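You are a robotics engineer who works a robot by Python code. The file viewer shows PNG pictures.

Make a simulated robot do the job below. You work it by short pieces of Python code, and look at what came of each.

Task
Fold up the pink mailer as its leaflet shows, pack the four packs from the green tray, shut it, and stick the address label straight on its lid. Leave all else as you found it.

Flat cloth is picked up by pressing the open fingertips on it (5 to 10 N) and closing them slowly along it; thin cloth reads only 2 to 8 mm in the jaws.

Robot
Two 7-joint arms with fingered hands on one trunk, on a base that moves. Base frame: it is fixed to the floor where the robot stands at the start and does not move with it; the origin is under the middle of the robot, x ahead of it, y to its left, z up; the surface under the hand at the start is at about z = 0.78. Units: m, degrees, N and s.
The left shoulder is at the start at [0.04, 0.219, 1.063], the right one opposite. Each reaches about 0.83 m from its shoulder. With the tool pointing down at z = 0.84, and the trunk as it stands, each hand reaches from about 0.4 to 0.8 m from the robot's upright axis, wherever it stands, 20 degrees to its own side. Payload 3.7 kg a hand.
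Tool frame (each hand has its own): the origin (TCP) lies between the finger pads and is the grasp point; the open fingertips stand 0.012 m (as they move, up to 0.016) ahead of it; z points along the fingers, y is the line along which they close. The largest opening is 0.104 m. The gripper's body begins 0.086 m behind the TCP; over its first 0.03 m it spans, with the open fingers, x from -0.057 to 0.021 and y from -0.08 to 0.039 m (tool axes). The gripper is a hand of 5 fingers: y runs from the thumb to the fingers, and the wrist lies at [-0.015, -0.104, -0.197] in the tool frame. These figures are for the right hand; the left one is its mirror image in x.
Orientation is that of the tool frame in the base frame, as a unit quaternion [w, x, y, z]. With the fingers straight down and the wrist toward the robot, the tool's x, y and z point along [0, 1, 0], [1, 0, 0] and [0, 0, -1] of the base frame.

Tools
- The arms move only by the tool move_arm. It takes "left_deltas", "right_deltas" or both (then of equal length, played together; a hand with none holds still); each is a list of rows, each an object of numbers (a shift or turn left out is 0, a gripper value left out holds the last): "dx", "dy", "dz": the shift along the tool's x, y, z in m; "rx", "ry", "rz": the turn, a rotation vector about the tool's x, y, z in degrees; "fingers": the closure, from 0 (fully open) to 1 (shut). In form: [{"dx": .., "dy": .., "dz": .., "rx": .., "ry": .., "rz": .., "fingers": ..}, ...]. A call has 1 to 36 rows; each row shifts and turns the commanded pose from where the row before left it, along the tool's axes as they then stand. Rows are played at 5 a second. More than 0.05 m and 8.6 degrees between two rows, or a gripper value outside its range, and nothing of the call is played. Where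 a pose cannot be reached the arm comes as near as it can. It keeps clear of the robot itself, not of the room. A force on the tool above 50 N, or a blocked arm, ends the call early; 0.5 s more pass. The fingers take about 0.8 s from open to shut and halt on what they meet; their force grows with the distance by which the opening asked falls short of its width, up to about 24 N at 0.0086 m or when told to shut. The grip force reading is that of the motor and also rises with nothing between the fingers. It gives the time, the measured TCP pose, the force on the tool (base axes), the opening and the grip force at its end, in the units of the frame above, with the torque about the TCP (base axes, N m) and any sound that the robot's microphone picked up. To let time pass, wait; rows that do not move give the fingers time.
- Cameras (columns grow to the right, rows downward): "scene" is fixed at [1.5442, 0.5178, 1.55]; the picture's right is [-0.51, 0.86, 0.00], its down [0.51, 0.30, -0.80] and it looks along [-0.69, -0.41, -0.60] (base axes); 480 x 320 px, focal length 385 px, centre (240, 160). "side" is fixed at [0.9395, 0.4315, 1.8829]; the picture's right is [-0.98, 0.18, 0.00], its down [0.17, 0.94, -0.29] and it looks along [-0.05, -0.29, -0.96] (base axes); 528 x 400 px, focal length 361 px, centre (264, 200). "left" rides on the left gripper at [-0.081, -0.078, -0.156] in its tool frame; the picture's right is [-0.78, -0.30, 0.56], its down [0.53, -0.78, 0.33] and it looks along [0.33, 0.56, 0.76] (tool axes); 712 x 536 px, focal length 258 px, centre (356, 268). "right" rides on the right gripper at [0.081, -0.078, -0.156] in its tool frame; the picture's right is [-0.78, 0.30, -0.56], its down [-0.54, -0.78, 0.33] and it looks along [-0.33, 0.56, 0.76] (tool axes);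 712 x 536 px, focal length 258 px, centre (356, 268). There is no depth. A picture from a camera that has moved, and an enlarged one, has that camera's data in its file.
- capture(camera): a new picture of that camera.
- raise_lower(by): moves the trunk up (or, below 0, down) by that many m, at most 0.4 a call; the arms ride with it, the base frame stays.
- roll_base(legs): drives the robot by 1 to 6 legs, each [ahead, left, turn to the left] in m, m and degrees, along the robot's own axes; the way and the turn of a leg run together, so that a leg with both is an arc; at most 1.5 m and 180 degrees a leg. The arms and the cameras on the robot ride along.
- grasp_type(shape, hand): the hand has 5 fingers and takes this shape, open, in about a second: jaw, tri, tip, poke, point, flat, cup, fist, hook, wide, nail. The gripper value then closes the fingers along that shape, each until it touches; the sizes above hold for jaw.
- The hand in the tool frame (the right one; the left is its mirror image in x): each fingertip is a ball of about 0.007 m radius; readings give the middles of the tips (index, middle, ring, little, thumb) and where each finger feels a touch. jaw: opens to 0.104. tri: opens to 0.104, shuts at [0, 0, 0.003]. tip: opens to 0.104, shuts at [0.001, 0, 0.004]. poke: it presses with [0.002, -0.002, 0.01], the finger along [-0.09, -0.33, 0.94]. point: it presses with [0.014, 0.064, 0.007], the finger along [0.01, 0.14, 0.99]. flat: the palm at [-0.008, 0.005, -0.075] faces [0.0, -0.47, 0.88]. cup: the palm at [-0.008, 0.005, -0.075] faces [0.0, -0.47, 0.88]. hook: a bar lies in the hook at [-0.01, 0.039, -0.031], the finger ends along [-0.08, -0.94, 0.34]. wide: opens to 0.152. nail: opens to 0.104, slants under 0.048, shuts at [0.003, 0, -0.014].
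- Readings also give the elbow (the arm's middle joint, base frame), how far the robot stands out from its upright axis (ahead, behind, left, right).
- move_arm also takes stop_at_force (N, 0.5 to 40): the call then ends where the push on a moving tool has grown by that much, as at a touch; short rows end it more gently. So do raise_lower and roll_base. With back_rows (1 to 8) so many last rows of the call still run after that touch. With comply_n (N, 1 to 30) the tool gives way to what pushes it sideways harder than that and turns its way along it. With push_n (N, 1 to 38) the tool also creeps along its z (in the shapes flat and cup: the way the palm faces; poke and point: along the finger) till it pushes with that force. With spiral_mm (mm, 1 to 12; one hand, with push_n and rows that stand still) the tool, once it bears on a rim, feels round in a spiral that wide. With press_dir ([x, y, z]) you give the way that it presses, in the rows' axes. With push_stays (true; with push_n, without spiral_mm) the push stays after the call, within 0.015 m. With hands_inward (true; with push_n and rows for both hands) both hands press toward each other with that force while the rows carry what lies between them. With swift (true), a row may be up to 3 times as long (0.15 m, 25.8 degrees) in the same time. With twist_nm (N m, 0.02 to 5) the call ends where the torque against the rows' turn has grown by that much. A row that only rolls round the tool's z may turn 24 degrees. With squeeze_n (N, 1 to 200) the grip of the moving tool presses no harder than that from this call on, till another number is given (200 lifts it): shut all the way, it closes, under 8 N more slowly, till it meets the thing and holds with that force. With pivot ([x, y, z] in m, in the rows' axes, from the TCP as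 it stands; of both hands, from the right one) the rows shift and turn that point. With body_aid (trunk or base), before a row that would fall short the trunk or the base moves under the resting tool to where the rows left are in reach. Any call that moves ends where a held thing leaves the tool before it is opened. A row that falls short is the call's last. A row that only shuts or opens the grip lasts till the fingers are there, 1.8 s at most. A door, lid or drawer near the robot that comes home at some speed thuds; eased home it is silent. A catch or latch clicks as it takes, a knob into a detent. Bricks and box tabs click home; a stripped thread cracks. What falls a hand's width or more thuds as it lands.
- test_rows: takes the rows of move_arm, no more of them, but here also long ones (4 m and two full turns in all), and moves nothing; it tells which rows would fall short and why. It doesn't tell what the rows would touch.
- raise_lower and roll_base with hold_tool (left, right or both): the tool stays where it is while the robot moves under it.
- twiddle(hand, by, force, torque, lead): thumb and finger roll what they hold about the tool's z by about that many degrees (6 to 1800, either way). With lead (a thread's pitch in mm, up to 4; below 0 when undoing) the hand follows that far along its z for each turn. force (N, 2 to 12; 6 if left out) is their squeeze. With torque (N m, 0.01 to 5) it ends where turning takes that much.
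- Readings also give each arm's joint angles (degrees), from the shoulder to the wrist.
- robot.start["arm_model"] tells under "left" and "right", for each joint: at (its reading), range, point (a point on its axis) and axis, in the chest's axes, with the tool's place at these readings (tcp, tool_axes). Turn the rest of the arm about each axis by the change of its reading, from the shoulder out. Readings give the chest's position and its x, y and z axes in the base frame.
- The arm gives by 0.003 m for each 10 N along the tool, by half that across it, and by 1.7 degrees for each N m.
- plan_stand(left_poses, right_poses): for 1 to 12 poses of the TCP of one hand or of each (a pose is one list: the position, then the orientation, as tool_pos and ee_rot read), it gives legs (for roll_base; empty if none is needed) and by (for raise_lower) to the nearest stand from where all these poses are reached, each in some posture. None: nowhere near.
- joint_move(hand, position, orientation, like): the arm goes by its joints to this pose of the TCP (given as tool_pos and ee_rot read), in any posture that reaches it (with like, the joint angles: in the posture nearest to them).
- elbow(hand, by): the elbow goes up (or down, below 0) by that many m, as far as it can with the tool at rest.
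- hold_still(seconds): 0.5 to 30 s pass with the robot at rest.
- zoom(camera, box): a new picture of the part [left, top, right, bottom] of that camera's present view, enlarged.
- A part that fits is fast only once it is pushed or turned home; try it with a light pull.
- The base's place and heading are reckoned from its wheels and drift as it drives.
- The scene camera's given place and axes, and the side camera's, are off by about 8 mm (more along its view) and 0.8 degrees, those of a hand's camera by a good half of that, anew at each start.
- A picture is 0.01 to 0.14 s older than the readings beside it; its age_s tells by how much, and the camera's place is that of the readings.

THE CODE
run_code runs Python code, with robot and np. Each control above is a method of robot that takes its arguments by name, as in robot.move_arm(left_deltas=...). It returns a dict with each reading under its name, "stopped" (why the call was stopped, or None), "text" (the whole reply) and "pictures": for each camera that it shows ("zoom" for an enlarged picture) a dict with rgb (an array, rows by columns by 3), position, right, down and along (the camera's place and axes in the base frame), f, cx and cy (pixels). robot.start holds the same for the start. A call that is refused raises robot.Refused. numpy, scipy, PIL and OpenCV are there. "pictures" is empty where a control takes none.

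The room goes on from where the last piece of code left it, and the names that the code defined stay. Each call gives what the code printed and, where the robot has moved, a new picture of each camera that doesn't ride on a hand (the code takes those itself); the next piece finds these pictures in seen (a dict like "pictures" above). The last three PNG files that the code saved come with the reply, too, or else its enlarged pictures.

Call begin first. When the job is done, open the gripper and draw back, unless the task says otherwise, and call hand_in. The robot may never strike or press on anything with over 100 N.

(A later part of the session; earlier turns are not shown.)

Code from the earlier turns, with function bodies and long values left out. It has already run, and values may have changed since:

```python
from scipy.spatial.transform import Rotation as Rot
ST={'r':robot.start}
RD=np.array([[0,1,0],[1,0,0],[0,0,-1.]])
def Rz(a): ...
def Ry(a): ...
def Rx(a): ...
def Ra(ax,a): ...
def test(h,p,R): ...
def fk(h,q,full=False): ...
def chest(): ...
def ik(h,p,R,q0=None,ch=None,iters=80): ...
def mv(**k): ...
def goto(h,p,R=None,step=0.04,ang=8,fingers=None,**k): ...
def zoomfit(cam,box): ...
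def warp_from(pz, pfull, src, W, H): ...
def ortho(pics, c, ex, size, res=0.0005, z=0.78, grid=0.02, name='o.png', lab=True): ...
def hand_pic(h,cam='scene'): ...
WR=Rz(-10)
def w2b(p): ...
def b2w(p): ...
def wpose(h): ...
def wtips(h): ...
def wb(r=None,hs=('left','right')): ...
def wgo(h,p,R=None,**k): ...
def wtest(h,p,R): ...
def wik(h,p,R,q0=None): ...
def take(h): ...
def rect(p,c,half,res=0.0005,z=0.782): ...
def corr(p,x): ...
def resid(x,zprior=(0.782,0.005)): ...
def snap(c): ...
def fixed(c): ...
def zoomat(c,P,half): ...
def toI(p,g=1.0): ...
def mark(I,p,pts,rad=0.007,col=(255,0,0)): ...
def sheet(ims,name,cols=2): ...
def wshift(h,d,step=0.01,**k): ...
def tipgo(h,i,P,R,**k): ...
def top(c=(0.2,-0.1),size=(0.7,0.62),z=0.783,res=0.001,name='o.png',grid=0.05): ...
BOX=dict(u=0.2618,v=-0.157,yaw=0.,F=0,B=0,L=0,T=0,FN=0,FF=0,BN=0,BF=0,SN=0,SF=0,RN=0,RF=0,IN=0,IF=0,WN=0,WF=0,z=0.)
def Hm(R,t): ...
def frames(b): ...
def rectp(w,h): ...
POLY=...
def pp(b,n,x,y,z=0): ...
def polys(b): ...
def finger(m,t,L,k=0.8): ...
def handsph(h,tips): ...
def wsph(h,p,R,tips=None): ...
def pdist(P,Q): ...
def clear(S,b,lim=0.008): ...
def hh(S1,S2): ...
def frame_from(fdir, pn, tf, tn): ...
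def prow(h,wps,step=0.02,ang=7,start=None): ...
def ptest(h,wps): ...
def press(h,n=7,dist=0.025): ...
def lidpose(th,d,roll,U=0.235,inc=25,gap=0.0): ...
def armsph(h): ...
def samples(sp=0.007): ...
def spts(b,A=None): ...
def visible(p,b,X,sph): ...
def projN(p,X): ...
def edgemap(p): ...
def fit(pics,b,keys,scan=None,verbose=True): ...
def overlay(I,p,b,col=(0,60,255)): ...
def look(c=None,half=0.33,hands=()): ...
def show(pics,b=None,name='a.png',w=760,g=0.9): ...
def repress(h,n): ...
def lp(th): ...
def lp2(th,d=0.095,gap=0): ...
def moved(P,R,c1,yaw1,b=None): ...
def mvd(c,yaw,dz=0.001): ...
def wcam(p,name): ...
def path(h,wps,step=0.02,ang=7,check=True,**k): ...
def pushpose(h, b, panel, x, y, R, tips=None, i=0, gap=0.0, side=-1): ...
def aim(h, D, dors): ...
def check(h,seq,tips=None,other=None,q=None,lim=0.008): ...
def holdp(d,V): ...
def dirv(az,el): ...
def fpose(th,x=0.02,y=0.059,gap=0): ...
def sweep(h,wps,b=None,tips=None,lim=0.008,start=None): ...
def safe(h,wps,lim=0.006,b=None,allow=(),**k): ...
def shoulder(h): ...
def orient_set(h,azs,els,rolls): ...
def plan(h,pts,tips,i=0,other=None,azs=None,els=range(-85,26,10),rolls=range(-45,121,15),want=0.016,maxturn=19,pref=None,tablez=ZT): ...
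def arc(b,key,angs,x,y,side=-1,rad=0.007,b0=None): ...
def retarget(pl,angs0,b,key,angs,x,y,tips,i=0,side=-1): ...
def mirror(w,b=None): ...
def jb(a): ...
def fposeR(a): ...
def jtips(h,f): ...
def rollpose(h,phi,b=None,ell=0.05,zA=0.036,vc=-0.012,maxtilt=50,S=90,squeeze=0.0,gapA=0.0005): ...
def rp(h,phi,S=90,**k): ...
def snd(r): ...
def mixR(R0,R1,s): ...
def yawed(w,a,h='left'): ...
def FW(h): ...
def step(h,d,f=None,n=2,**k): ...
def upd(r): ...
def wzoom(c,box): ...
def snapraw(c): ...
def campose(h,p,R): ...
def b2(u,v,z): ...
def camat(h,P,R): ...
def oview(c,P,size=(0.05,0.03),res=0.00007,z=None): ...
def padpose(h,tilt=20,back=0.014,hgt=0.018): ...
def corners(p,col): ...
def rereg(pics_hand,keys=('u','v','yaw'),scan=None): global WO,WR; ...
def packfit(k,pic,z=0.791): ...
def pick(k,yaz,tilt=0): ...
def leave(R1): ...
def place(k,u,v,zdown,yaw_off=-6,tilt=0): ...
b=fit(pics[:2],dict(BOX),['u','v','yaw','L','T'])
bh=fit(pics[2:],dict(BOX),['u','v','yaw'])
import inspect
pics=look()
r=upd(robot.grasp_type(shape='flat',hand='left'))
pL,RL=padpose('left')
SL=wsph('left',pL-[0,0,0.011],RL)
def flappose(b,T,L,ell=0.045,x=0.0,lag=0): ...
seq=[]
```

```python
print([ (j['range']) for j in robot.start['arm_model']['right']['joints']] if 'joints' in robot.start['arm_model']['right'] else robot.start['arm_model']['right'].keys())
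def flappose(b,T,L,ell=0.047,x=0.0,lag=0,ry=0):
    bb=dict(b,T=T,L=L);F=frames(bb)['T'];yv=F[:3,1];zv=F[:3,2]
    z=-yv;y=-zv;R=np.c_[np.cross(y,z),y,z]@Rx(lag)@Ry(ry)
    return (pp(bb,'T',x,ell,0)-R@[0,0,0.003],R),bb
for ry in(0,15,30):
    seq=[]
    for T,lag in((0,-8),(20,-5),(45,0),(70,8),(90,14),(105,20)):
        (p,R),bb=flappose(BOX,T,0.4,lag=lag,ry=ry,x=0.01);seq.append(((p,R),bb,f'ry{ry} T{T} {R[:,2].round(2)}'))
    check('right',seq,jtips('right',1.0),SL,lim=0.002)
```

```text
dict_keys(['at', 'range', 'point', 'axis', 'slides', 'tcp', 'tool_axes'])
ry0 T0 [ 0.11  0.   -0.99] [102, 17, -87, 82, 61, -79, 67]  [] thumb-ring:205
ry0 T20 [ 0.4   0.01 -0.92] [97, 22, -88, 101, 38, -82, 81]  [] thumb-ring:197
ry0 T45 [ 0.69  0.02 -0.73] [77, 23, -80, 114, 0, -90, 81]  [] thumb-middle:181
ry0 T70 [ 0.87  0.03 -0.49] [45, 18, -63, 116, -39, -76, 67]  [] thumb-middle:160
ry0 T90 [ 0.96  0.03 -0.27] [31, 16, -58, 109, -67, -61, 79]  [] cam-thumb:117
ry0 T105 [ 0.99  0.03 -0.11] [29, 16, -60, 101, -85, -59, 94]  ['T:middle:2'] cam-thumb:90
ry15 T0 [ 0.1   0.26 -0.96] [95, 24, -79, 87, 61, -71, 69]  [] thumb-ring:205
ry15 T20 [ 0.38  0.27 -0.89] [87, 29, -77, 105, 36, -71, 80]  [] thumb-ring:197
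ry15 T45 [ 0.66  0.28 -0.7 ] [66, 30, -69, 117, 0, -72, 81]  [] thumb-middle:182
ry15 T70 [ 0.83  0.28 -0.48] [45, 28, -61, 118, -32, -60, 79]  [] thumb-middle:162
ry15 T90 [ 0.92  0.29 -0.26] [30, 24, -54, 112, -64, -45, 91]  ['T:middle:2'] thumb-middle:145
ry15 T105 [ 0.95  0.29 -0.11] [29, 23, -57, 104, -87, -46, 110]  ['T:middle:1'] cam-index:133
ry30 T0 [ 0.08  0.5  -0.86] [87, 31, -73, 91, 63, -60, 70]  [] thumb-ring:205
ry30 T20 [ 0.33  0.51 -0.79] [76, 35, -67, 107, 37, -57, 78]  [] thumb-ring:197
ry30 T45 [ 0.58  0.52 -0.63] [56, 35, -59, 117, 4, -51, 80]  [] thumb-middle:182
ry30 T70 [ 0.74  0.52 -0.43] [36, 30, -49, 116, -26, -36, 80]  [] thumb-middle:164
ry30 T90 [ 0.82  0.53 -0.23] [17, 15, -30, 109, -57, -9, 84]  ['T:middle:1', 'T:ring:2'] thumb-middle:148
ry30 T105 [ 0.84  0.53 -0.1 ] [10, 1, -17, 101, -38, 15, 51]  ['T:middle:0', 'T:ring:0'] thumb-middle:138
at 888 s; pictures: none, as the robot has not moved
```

```python
print(robot.start['arm_model']['right']['range'])
(p0,R0),_=flappose(BOX,BOX['T'],BOX['L'],lag=-8,ry=15,x=0.01)
r=mv(right_deltas=[dict(fingers=0.5),{},{}])
pr,Rr=wpose('right')
r=safe('right',[(np.array([0.05,-0.33,1.08]),mixR(Rr,R0,0.5)),(p0+[0,-0.02,0.07],R0),(p0+[0,0,0.04],R0)]);wb(r,('right',))
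r=safe('left',[(pL+[0,0.01,0.05],RL),(pL,RL)]);r=press('left',16);wb(r)
pics=look(hands=('right','left'));show(pics,BOX,'a.png')
```

```text
[[-66.0, 170.0], [-23.0, 147.0], [-147.0, 147.0], [2.0, 144.0], [-164.0, 164.0], [-115.0, 115.0], [-172.0, 172.0]]
t 893.2 stopped: None
  right [ 0.2022 -0.1469  1.0885] y [1.   0.03 0.08] z [ 0.07  0.26 -0.96] F [-0.1  1.   0.7] gap 0.0519 grip 0.0 J [103, 23, -83, 83, 70, -71, 67]
t 899.9 stopped: None
  left [0.0966 0.0417 0.7956] y [ 0.03 -0.92  0.38] z [ 0.03 -0.38 -0.92] F [ 0.6  0.2 13. ] gap 0.0 grip 0.1 J [60, 48, -76, 72, 136, -61, -91]
  right [ 0.1995 -0.1476  1.0899] y [1.   0.03 0.08] z [ 0.07  0.26 -0.96] F [-0.7 -0.5 -0.9] gap 0.0519 grip 0.1 J [103, 23, -83, 83, 70, -71, 67]
  >> left_touch: [[-0.0114, 0.0895, -0.0265], -, [0.0324, 0.0901, -0.0256], -, -]
at 900 s; pictures: scene, side, a.png
```

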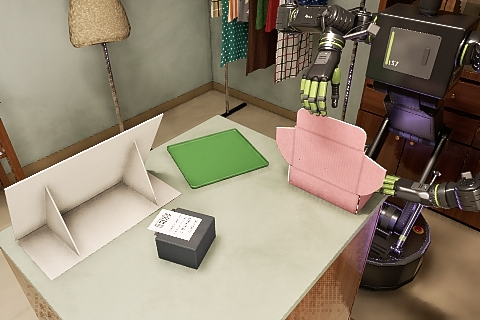

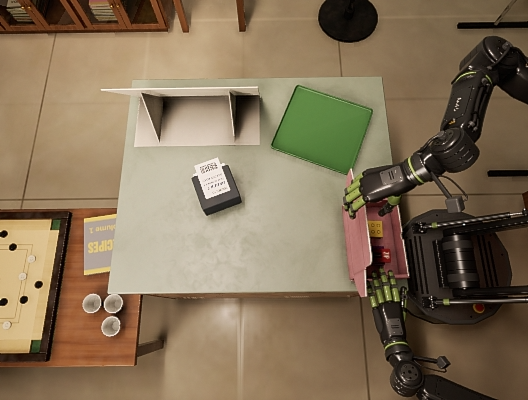

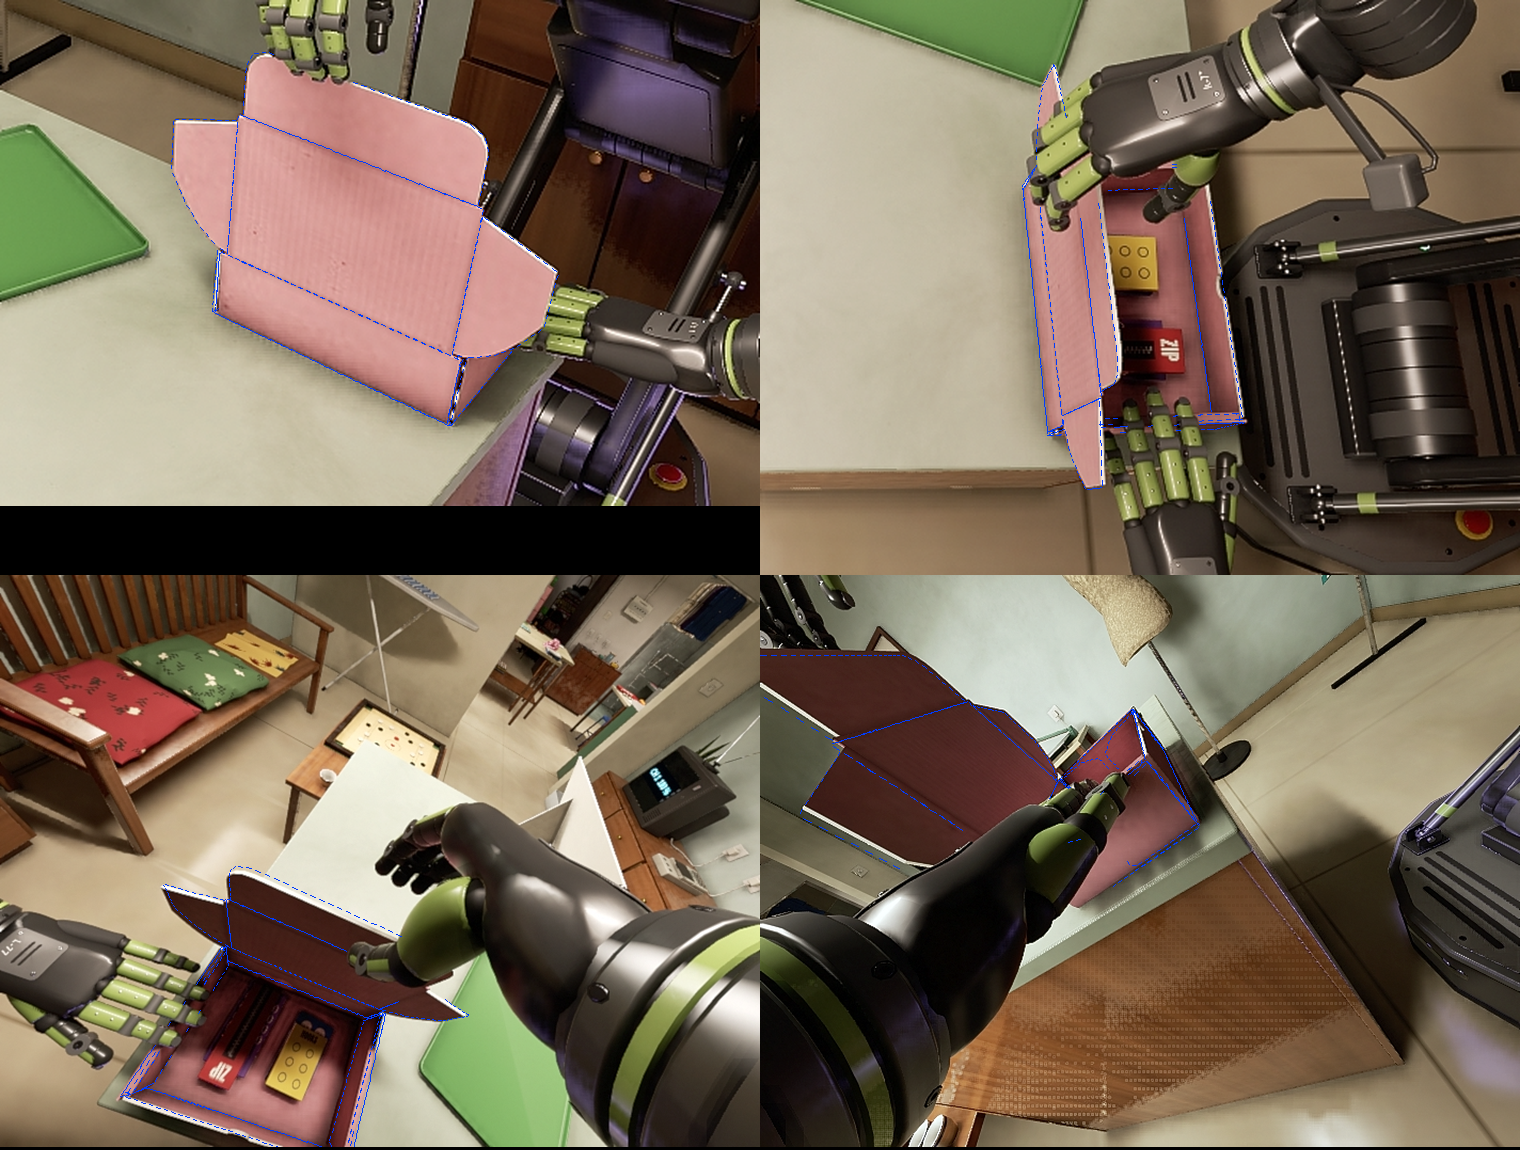

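```python
print([k for k in ST['r'] if 'right' in k])
r=path('right',[(p0,R0)],step=0.01,stop_at_force=5)
r=upd(robot.hold_still(seconds=0.6));F0=FW('right');M0=WR.T@np.array(r['right_ft_torque']) if 'right_ft_torque' in r else None;print(F0,M0)
r=mv(right_deltas=[dict(fingers=0.8),{},dict(fingers=1.0),{},{},{}],squeeze_n=20);wb(r,('right',))
def rep(tag):
    r=upd(robot.hold_still(seconds=0.6));F=FW('right')-F0;M=WR.T@np.array(r['right_ft_torque'])-M0;p,R=wpose('right')
    print(tag,'F',F.round(1),'M',M.round(3),'p',p.round(4),'gap',r['right_finger_gap'],'grip',r['right_grip_force'],'FL',FW('left').round(1));return p,F,M
LOG=[rep('T0')]
lagf=lambda T:np.interp(T,[0,20,45,70,90,105,140],[-8,-5,0,8,14,20,45])
for Ts in([8,15,22],[30,38,45]):
    r=path('right',[flappose(BOX,T,2,lag=lagf(T),ry=15,x=0.01)[0] for T in Ts],step=0.004,ang=3)
    LOG.append(rep(f'T{Ts[-1]}'))
pics=look(hands=('right','left'));b=fit(pics[:2]+pics[3:],dict(BOX,T=45,L=2),['u','v','yaw','L','T']);show(pics,b,'a.png')
```

```text
['right_tool_pos', 'right_ee_rot', 'right_ft_force', 'right_mean force', 'right_wrist_torque', 'right_finger_gap', 'right_grip_force', 'right_shape', 'right_fingertips', 'right_joint angles', 'right_elbow']
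[ 0.1913  0.643  -0.3   ] None
t 906.2 stopped: None
  right [ 0.1996 -0.146   1.0457] y [1.   0.04 0.08] z [ 0.07  0.26 -0.96] F [ 1.  -0.1  0. ] gap 0.0 grip 19.9 J [98, 24, -84, 86, 66, -68, 69]
  >> left_touch: [[-0.0116, 0.0878, -0.0285], [0.0102, 0.0881, -0.0281], [0.0314, 0.0879, -0.0267], -, -]
  >> right_touch: [[0.005, 0.0009, 0.0032], [-0.0102, -0.0002, 0.0022], [-0.0283, 0.0004, 0.0003], [-0.0427, 0.0009, -0.0135], [0.0004, -0.0026, 0.0027]]
Traceback (most recent call last):
  File "code114", line 8, in <module>
    LOG=[rep('T0')]
         ~~~^^^^^^
  File "code114", line 6, in rep
    r=upd(robot.hold_still(seconds=0.6));F=FW('right')-F0;M=WR.T@np.array(r['right_ft_torque'])-M0;p,R=wpose('right')
                                                                          ~^^^^^^^^^^^^^^^^^^^
KeyError: 'right_ft_torque'
at 907 s; pictures: scene, side
```

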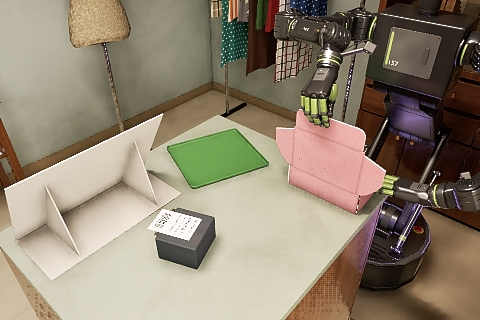

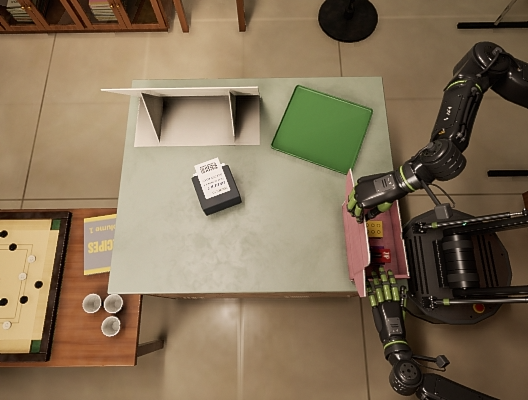

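```python
def rep(tag,h='right',s=1.0):
    r=upd(robot.hold_still(seconds=s));F=WR.T@np.array(r.get(h+'_mean force',r[h+'_ft_force']));M=WR.T@np.array(r[h+'_wrist_torque']);p,R=wpose(h);o='left' if h=='right' else 'right'
    print(tag,'F',F.round(1),'M',M.round(3),'p',p.round(4),'gap',r[h+'_finger_gap'],'grip',r[h+'_grip_force'],'Fo',FW(o).round(1));return p,F,M
LOG=[rep('T0')]
lagf=lambda T:np.interp(T,[0,20,45,70,90,105,140],[-8,-5,0,8,14,20,45])
for Ts in([8,15,22],[30,38,45]):
    r=path('right',[flappose(BOX,T,2,lag=lagf(T),ry=15,x=0.01)[0] for T in Ts],step=0.004,ang=3)
    LOG.append(rep(f'T{Ts[-1]}'))
pics=look(hands=('right','left'));b=fit(pics[:2]+pics[3:],dict(BOX,T=45,L=2),['u','v','yaw','L','T']);show(pics,b,'a.png')
```

```text
T0 F [-0.2  0.7  0.1] M [0.02  0.003 0.19 ] p [ 0.1998 -0.1462  1.0456] gap 0.0 grip 20.1 Fo [-0.2 -3.3 16.6]
T22 F [-0.7 -1.3  2.1] M [-0.023  0.128  0.02 ] p [ 0.1774 -0.1513  1.0455] gap 0.0 grip 20.2 Fo [ 0.9 -3.7 15.4]
T45 F [-1.8 -2.5 10.3] M [-0.129  0.099  0.14 ] p [ 0.1572 -0.1499  1.0398] gap 0.0 grip 20.2 Fo [ 0.8 -2.2 14.9]
fit {'u': 0.1085, 'v': -0.1391, 'yaw': -91.6, 'L': 3.2, 'T': 25.1}
at 914 s; pictures: scene, side, a.png
```

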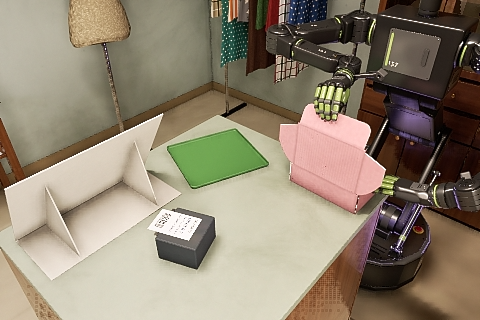

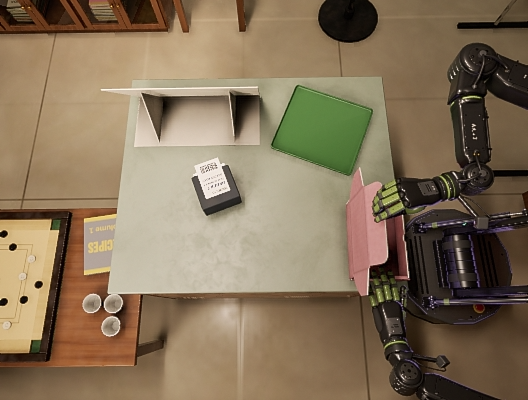

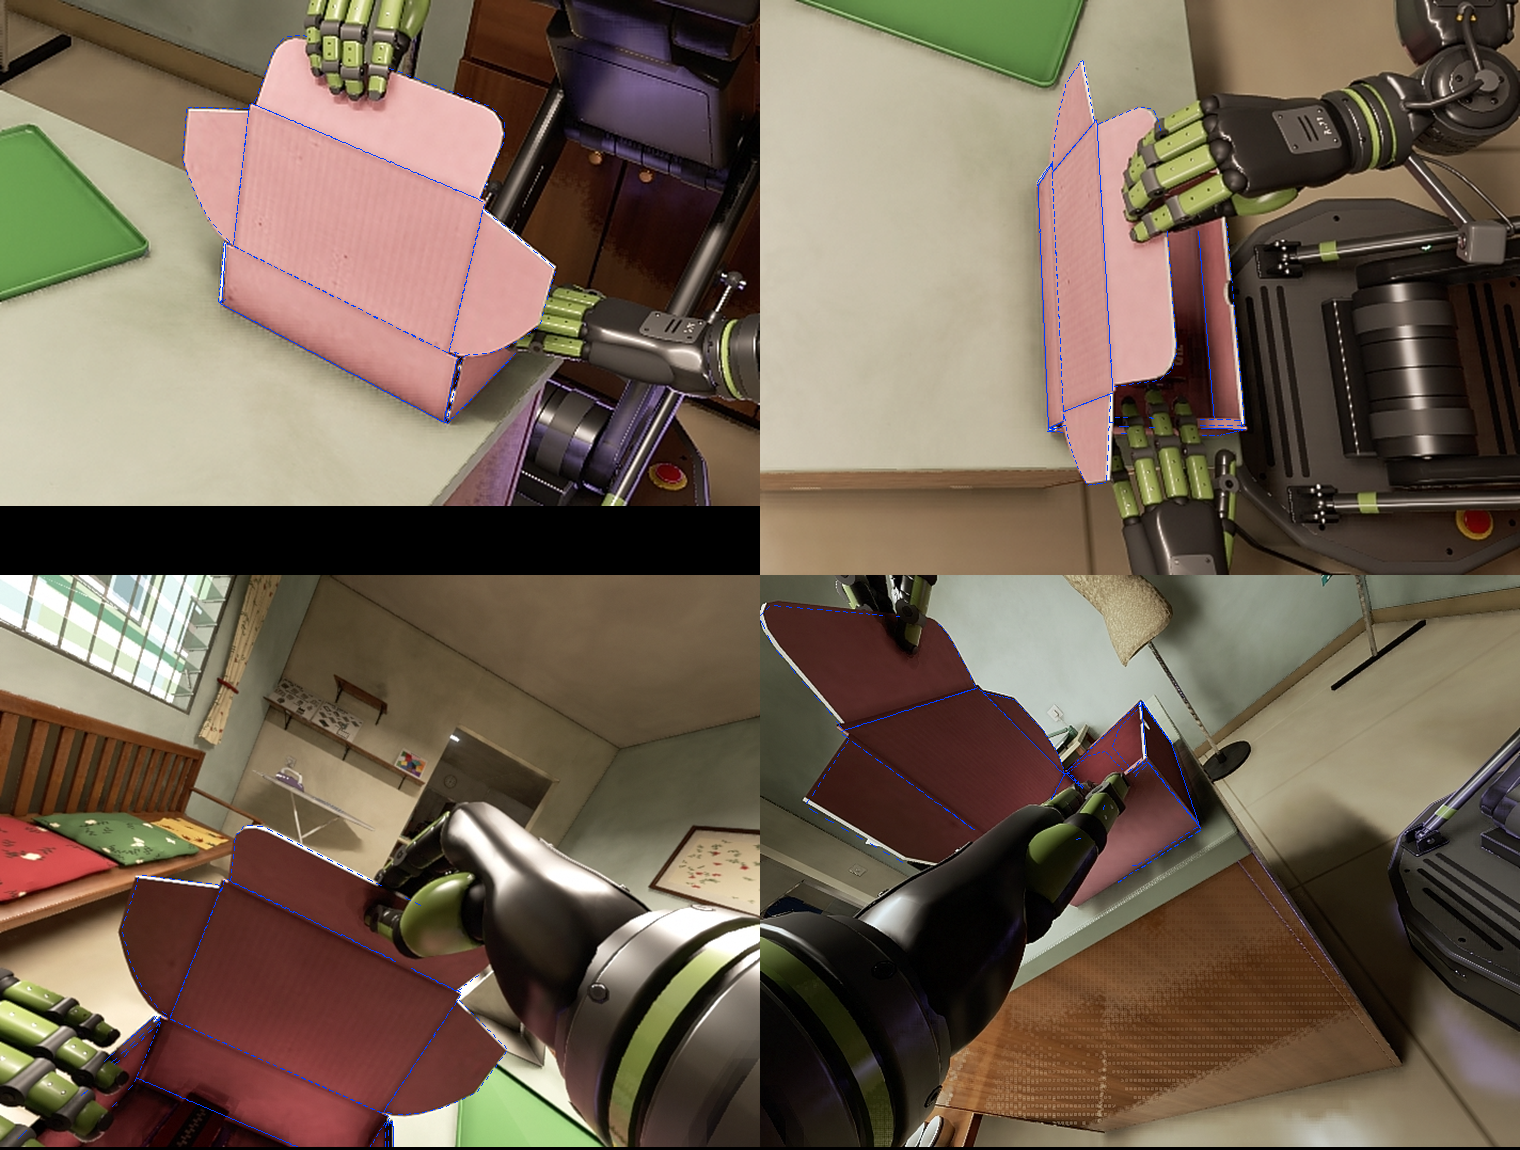

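```python
BOX.update(b)
def gripin(b,h='right',panel='T'):
    p,R=wpose(h);F=frames(b)[panel];g=F[:3,:3].T@(p+R@[0,0,0.003]-F[:3,3]);_,R1=flappose(b,b['T'],b['L'])[0]
    print('grip in flap',g.round(4),'rel rot',Rot.from_matrix(R1.T@R).as_euler('XYZ',degrees=True).round(1));return g
g=gripin(BOX)
tb=dict(BOX,u=0.110,yaw=-91)
wps=[flappose(tb,T,3,ell=g[1],lag=lg,ry=15,x=g[0])[0] for T,lg in((35,-12),(45,-6),(58,0))]
print([w[0].round(4) for w in wps])
r=path('right',wps,step=0.004,ang=3);LOG.append(rep('T58'))
pics=look(hands=('right','left'));b=fit(pics[:2]+pics[3:],dict(BOX,T=55),['u','v','yaw','L','T'],scan={'T':range(20,80,3)});show(pics,b,'a.png');gripin(b);wb()
```

```text
grip in flap [0.0085 0.0461 0.0033] rel rot [-18.3  17.4  -2.8]
[array([ 0.1556, -0.1491,  1.0372]), array([ 0.1494, -0.149 ,  1.0317]), array([ 0.1428, -0.1489,  1.0232])]
T58 F [-1.3 -3.3  6.8] M [-0.116 -0.031  0.04 ] p [ 0.1443 -0.1499  1.0204] gap 0.0 grip 20.1 Fo [-0.  -2.  15.6]
fit {'u': 0.1084, 'v': -0.1389, 'yaw': -91.6, 'L': 0.4, 'T': 65.7}
grip in flap [ 0.0092  0.0478 -0.0002] rel rot [ 5.1 15.4 -0.3]
t 917.0 stopped: None
  left [0.0956 0.0385 0.7927] y [ 0.03 -0.92  0.38] z [ 0.03 -0.38 -0.92] F [-0.  -2.  15.6] gap 0.0959 grip 0.0 J [60, 48, -76, 72, 136, -61, -90]
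  right [ 0.1443 -0.1499  1.0204] y [ 0.51 -0.01  0.86] z [ 0.83  0.24 -0.5 ] F [-1.8 -3.6  5.4] gap 0.0 grip 20.1 J [82, 31, -100, 121, -22, -82, 107]
  >> left_touch: [[-0.0122, 0.0859, -0.0293], -, [0.0331, 0.0878, -0.028], -, -]
  >> right_touch: [[0.0105, -0.0002, 0.0038], [-0.0125, 0.0001, 0.0044], [-0.0268, 0.0003, 0.0009], [-0.042, -0.0001, -0.0116], [0.0, -0.0022, 0.0017]]
at 917 s; pictures: scene, side, a.png
```

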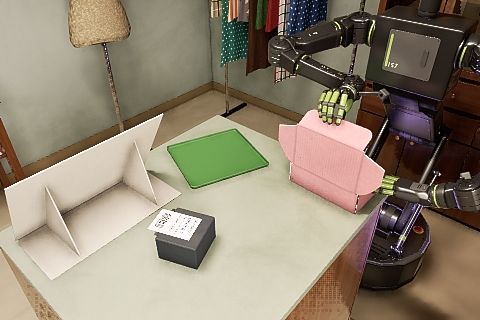

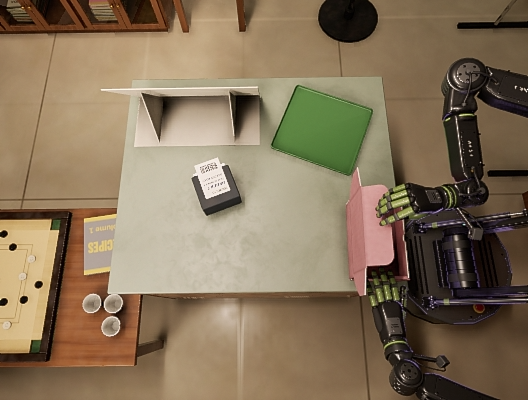

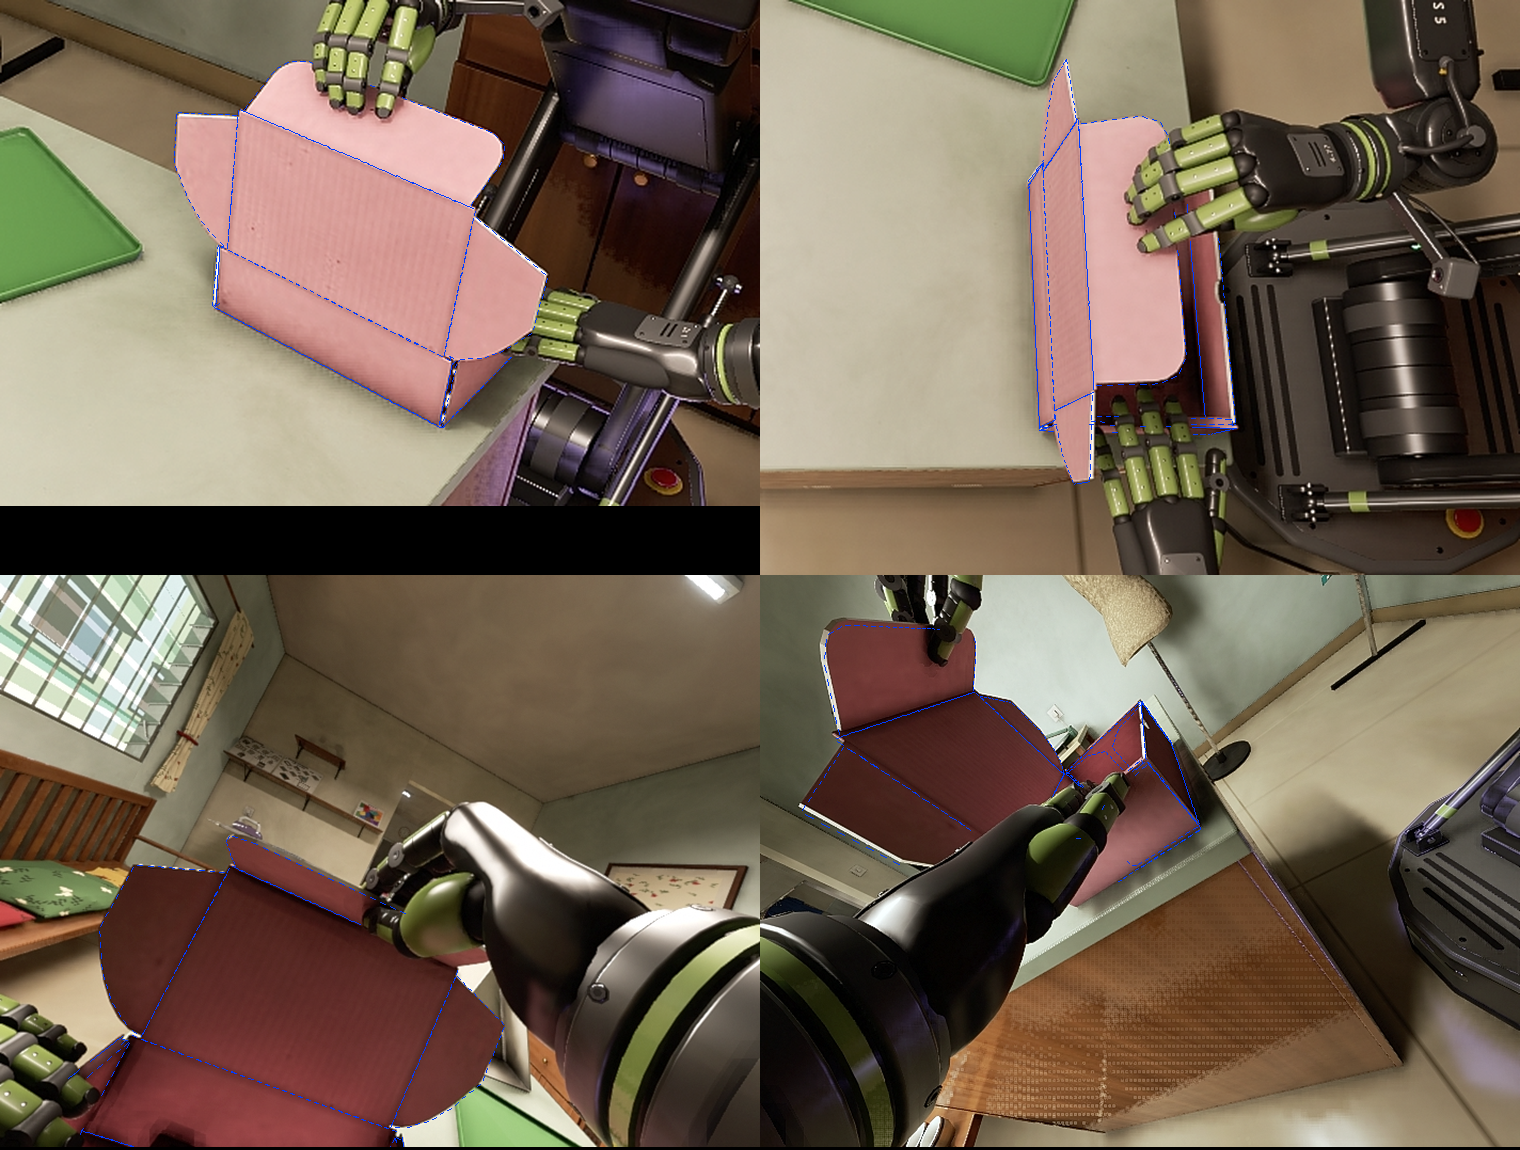

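```python
BOX.update(b);g=gripin(BOX)
for Ts in([(75,9),(84,13)],[(91,16),(98,19)]):
    wps=[flappose(BOX,T,0.4,ell=g[1],lag=lg,ry=15,x=g[0]+0.002)[0] for T,lg in Ts]
    r=path('right',wps,step=0.004,ang=3);LOG.append(rep(f'T{Ts[-1][0]}'))
pics=look(hands=('right','left'));b=fit(pics[:2]+pics[3:],dict(BOX,T=98),['u','v','yaw','L','T'],scan={'T':range(70,120,3)});show(pics,b,'a.png');gripin(b);wb()
```

```text
grip in flap [ 0.0092  0.0478 -0.0002] rel rot [ 5.1 15.4 -0.3]
T84 F [-0.9 -1.4  6.1] M [-0.251 -0.075  0.06 ] p [ 0.1387 -0.1504  1.0046] gap 0.0 grip 20.4 Fo [ 0.8 -2.8 16.2]
T98 F [-0.9  0.2  8.3] M [-0.327 -0.22   0.08 ] p [ 0.1375 -0.1493  0.994 ] gap 0.0 grip 19.9 Fo [ 2.4 -3.5 16.2]
fit {'u': 0.109, 'v': -0.1386, 'yaw': -91.8, 'L': 0.4, 'T': 97.9}
grip in flap [ 0.009   0.0502 -0.001 ] rel rot [18.6 14.9 -0.3]
t 921.7 stopped: None
  left [0.0961 0.0397 0.7936] y [ 0.03 -0.92  0.38] z [ 0.03 -0.38 -0.92] F [ 2.4 -3.5 16.2] gap 0.0001 grip 0.0 J [60, 48, -76, 72, 136, -61, -91]
  right [ 0.1375 -0.1493  0.994 ] y [ 0.21 -0.    0.98] z [ 0.95  0.23 -0.21] F [-1.4  0.2  7.8] gap 0.0 grip 19.9 J [73, 28, -109, 111, -52, -88, 115]
  >> left_touch: [[-0.012, 0.0866, -0.0301], [0.0102, 0.0874, -0.0291], [0.0327, 0.0877, -0.028], -, -]
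  >> right_touch: [[0.0067, -0.0003, 0.0045], [-0.0116, 0.0017, 0.0061], [-0.0281, 0.0018, 0.0021], [-0.0431, 0.0002, -0.0112], [0.0014, -0.0051, -0.0014]]
at 922 s; pictures: scene, side, a.png
```

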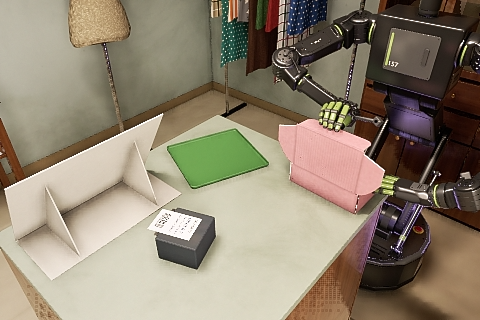

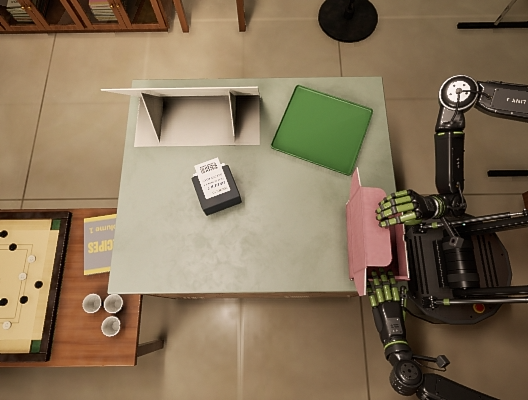

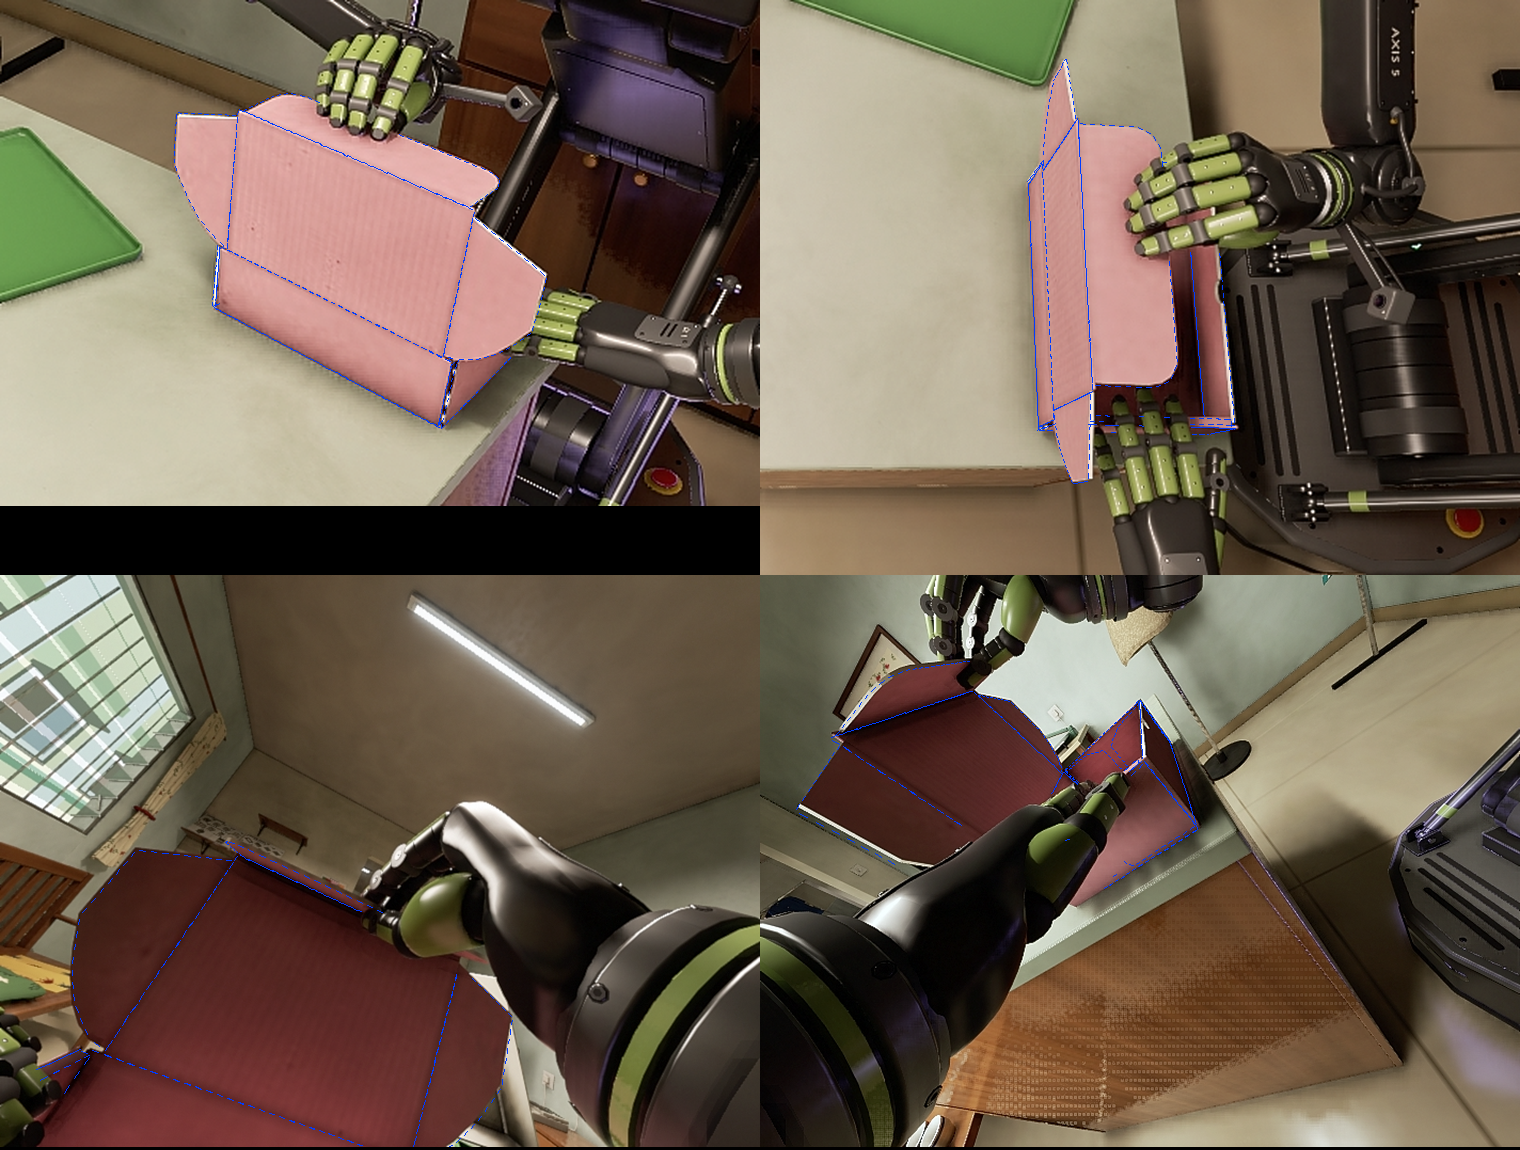

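```python
BOX.update(b);g=gripin(BOX)
for T,lg in((90,12),(82,6),(74,2),(66,0)):
    r=path('right',[flappose(BOX,T,0.4,ell=g[1]-0.001,lag=lg,ry=15,x=g[0])[0]],step=0.004,ang=3);p,F,M=rep(f'T{T}',s=1.5)
    c=pp(BOX,'T',g[0],0,0);print('   crease moment',(np.cross(p-c,F)+M).round(3),'geom T',np.degrees(np.arctan2(c[0]-p[0],p[2]-c[2])).round(1))
r=mv(right_deltas=[dict(fingers=0.9),dict(fingers=0.8),dict(fingers=0.65),{},{}]);rep('open',s=1.5)
p,R=wpose('right');r=path('right',[(p-0.05*R[:,2],R)],step=0.012)
pics=look(hands=('right','left'));b=fit(pics,dict(BOX,T=66),['u','v','yaw','L','T'],scan={'T':range(40,100,3)});show(pics,b,'a.png');wb()
```

```text
grip in flap [ 0.009   0.0502 -0.001 ] rel rot [18.6 14.9 -0.3]
T90 F [-0.6  0.4  4.9] M [-0.41  -0.093  0.01 ] p [ 0.1404 -0.1496  0.9971] gap 0.0 grip 20.3 Fo [ 1.2 -4.8 15.6]
   crease moment [-0.407  0.152 -0.008] geom T 90.9
T82 F [-0.1  1.4  1.6] M [-0.317  0.015  0.14 ] p [ 0.1392 -0.1501  1.0052] gap 0.0 grip 19.6 Fo [ 1.2 -5.  16. ]
   crease moment [-0.328  0.097  0.066] geom T 81.9
T74 F [0.  1.5 0.3] M [-0.299  0.028  0.14 ] p [ 0.1399 -0.1501  1.0131] gap 0.0 grip 19.7 Fo [ 0.6 -6.3 16.8]
   crease moment [-0.322  0.044  0.064] geom T 73.2
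T66 F [0.1 0.4 0. ] M [-0.259  0.086  0.13 ] p [ 0.1453 -0.1499  1.0211] gap 0.0 grip 19.9 Fo [-0.6 -2.  15.6]
   crease moment [-0.269  0.089  0.111] geom T 62.7
open F [-0.2 -0.1  0.1] M [ 0.002 -0.01  -0.01 ] p [ 0.1453 -0.1493  1.0224] gap 0.0339 grip 0.1 Fo [-0.1 -3.4 13.8]
fit {'u': 0.1072, 'v': -0.1361, 'yaw': -92.2, 'L': -0.7, 'T': 64.0}
t 938.0 stopped: None
  left [0.0962 0.0398 0.7933] y [ 0.02 -0.92  0.38] z [ 0.03 -0.38 -0.92] F [-1.  -3.8 17. ] gap 0.096 grip 0.0 J [60, 47, -76, 71, 136, -61, -92]
  right [ 0.1012 -0.1613  1.0414] y [ 0.43 -0.02  0.9 ] z [ 0.88  0.23 -0.41] F [-0.5 -0.3 -0.6] gap 0.0339 grip 0.0 J [80, 33, -102, 130, -30, -91, 104]
  >> left_touch: [[-0.0121, 0.0839, -0.0324], [0.0101, 0.0855, -0.0306], [0.032, 0.0872, -0.0295], -, -]
at 938 s; pictures: scene, side, a.png
```

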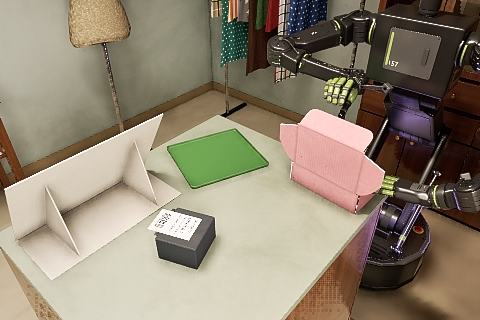

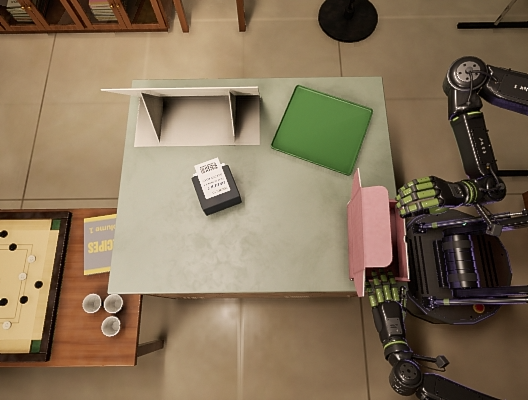

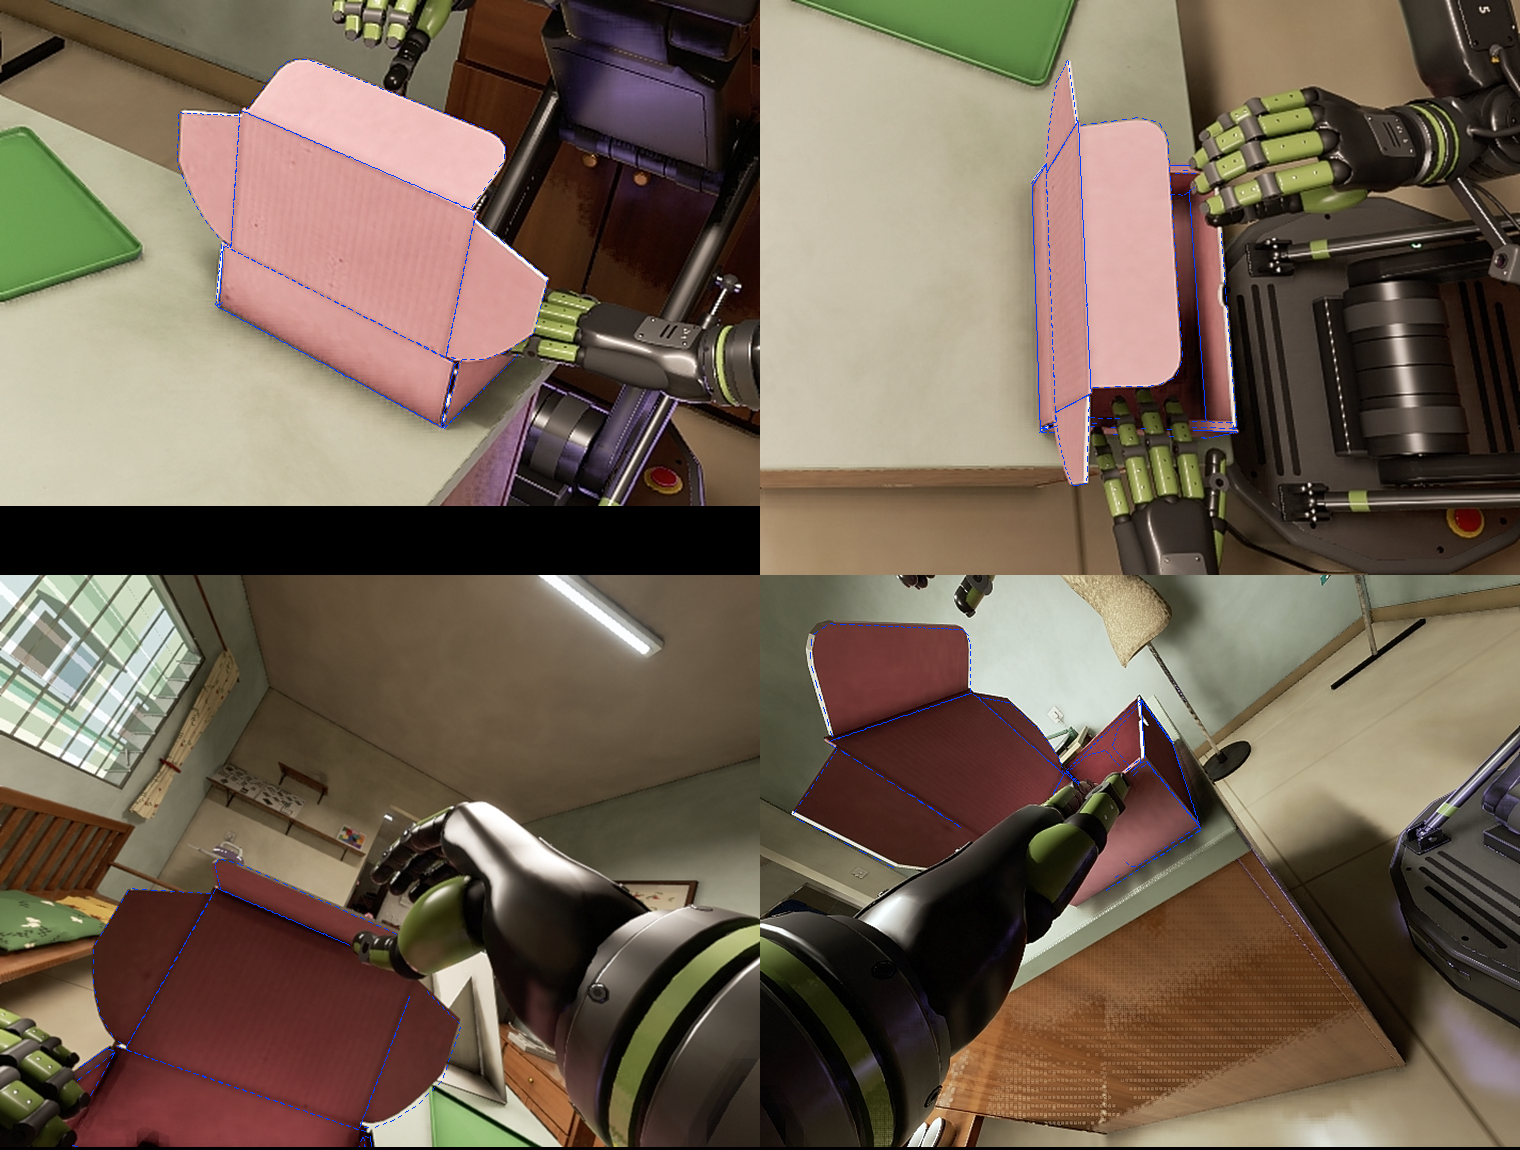

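```python
BOX.update(b)
def Rside(h,az,el,roll=0):
    sg=1 if h=='right' else -1;z=dirv(sg*az,el);y=np.array([np.sin(np.radians(az)),-sg*np.cos(np.radians(az)),0]);return np.c_[np.cross(y,z),y,z]@Rz(sg*roll)
def wingpose(h,b,th,R,f,x=0.068,y=0.051,gap=0.0):
    key='WF' if h=='right' else 'WN';bb=dict(b,**{key:th});sx=-1 if h=='right' else 1
    P=pp(bb,key,sx*x,y,-(0.0085+0.0015+gap));return (P-R@jtips(h,f)[4],R,f),bb
print(POLY['WN'][:3],jtips('right',0.0),jtips('right',0.6))
SL=armsph('left');q=None
for az,el in((90,-15),(100,-15),(80,-15)):
    print(az,el);R=Rside('right',az,el)
    for th,f in((0,0.45),(30,0.45),(60,0.45),(90,0.5),(115,0.55),(140,0.65)):
        w,bb=wingpose('right',BOX,th,R,f);check('right',[(w[:2],bb,f'  th{th} {w[0].round(3)}')],jtips('right',f),SL,lim=0.006)
```

```text
[[0.002  0.    ]
 [0.139  0.    ]
 [0.116  0.0625]] [[ 0.0056  0.059   0.0027]
 [-0.0111  0.0586  0.0038]
 [-0.0272  0.0596 -0.0008]
 [-0.0417  0.0535 -0.0174]
 [ 0.0003 -0.0592  0.0013]] [[ 0.0059  0.0271  0.0037]
 [-0.011   0.0275  0.0038]
 [-0.0269  0.029  -0.0001]
 [-0.0432  0.031  -0.012 ]
 [-0.0003 -0.0285  0.0029]]
90 -15
  th0 [ 0.228 -0.299  0.921] [81, 46, -110, 66, 25, 33, 140]  ['WF:thumb:-4'] thumb-middle:254
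  th30 [ 0.202 -0.296  0.923] [82, 50, -109, 75, 27, 28, 137]  ['WF:thumb:-0'] thumb-middle:245
  th60 [ 0.18  -0.281  0.924] [81, 53, -108, 83, 30, 23, 132]  ['WF:thumb:-0'] thumb-middle:226
  th90 [ 0.167 -0.256  0.924] [80, 53, -106, 88, 35, 18, 126]  ['WF:thumb:-0'] thumb-middle:202
  th115 [ 0.165 -0.233  0.924] [78, 51, -104, 90, 39, 15, 121]  ['L:index:2', 'L:middle:3', 'L:ring:5', 'WF:thumb:-0'] thumb-middle:181
  th140 [ 0.171 -0.214  0.924] [77, 49, -103, 89, 42, 13, 118]  ['L:index:1', 'L:middle:2', 'L:ring:5', 'WF:thumb:0'] thumb-middle:165
100 -15
  th0 [ 0.228 -0.293  0.921] [80, 39, -108, 51, 15, 49, 149]  ['WF:thumb:-2'] thumb-middle:254
  th30 [ 0.202 -0.29   0.923] [81, 44, -110, 63, 17, 43, 146]  ['WF:thumb:-0'] thumb-middle:245
  th60 [ 0.18  -0.274  0.924] [83, 47, -111, 72, 19, 38, 142]  ['WF:thumb:-0'] thumb-middle:226
  th90 [ 0.167 -0.25   0.924] [83, 48, -112, 78, 23, 33, 139]  ['L:index:5', 'WF:thumb:-0'] thumb-middle:202
  th115 [ 0.165 -0.228  0.924] [84, 46, -112, 80, 26, 30, 136]  ['L:index:-0', 'L:middle:2', 'L:ring:6', 'WF:thumb:-0'] thumb-middle:181
  th140 [ 0.171 -0.209  0.924] [84, 43, -112, 79, 28, 28, 135]  ['L:index:-1', 'L:middle:1', 'L:ring:5', 'WF:thumb:0'] thumb-middle:165
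80 -15
  th0 [ 0.227 -0.306  0.921] [78, 51, -103, 78, 38, 17, 125]  ['WF:thumb:-5'] thumb-middle:254
  th30 [ 0.201 -0.303  0.923] [75, 56, -99, 86, 41, 13, 120]  ['WF:thumb:-0'] thumb-middle:245
  th60 [ 0.179 -0.287  0.924] [69, 58, -91, 93, 45, 8, 112]  ['WF:thumb:-0'] thumb-middle:226
  th90 [ 0.166 -0.262  0.924] [59, 57, -79, 98, 47, 1, 105]  ['WF:thumb:-0'] thumb-middle:202
  th115 [ 0.164 -0.239  0.924] [53, 53, -71, 99, 46, -5, 102]  ['L:index:2', 'L:middle:2', 'L:ring:4', 'WF:index:3', 'WF:middle:2', 'WF:ring:4', 'WF:thumb:-0'] thumb-middle:181
  th140 [ 0.17  -0.218  0.924] [50, 49, -66, 98, 44, -8, 101]  ['L:index:1', 'L:middle:1', 'L:ring:3', 'L:little:3', 'WF:index:6', 'WF:little:3', 'WF:thumb:0'] thumb-middle:165
at 938 s; pictures: none, as the robot has not moved
```

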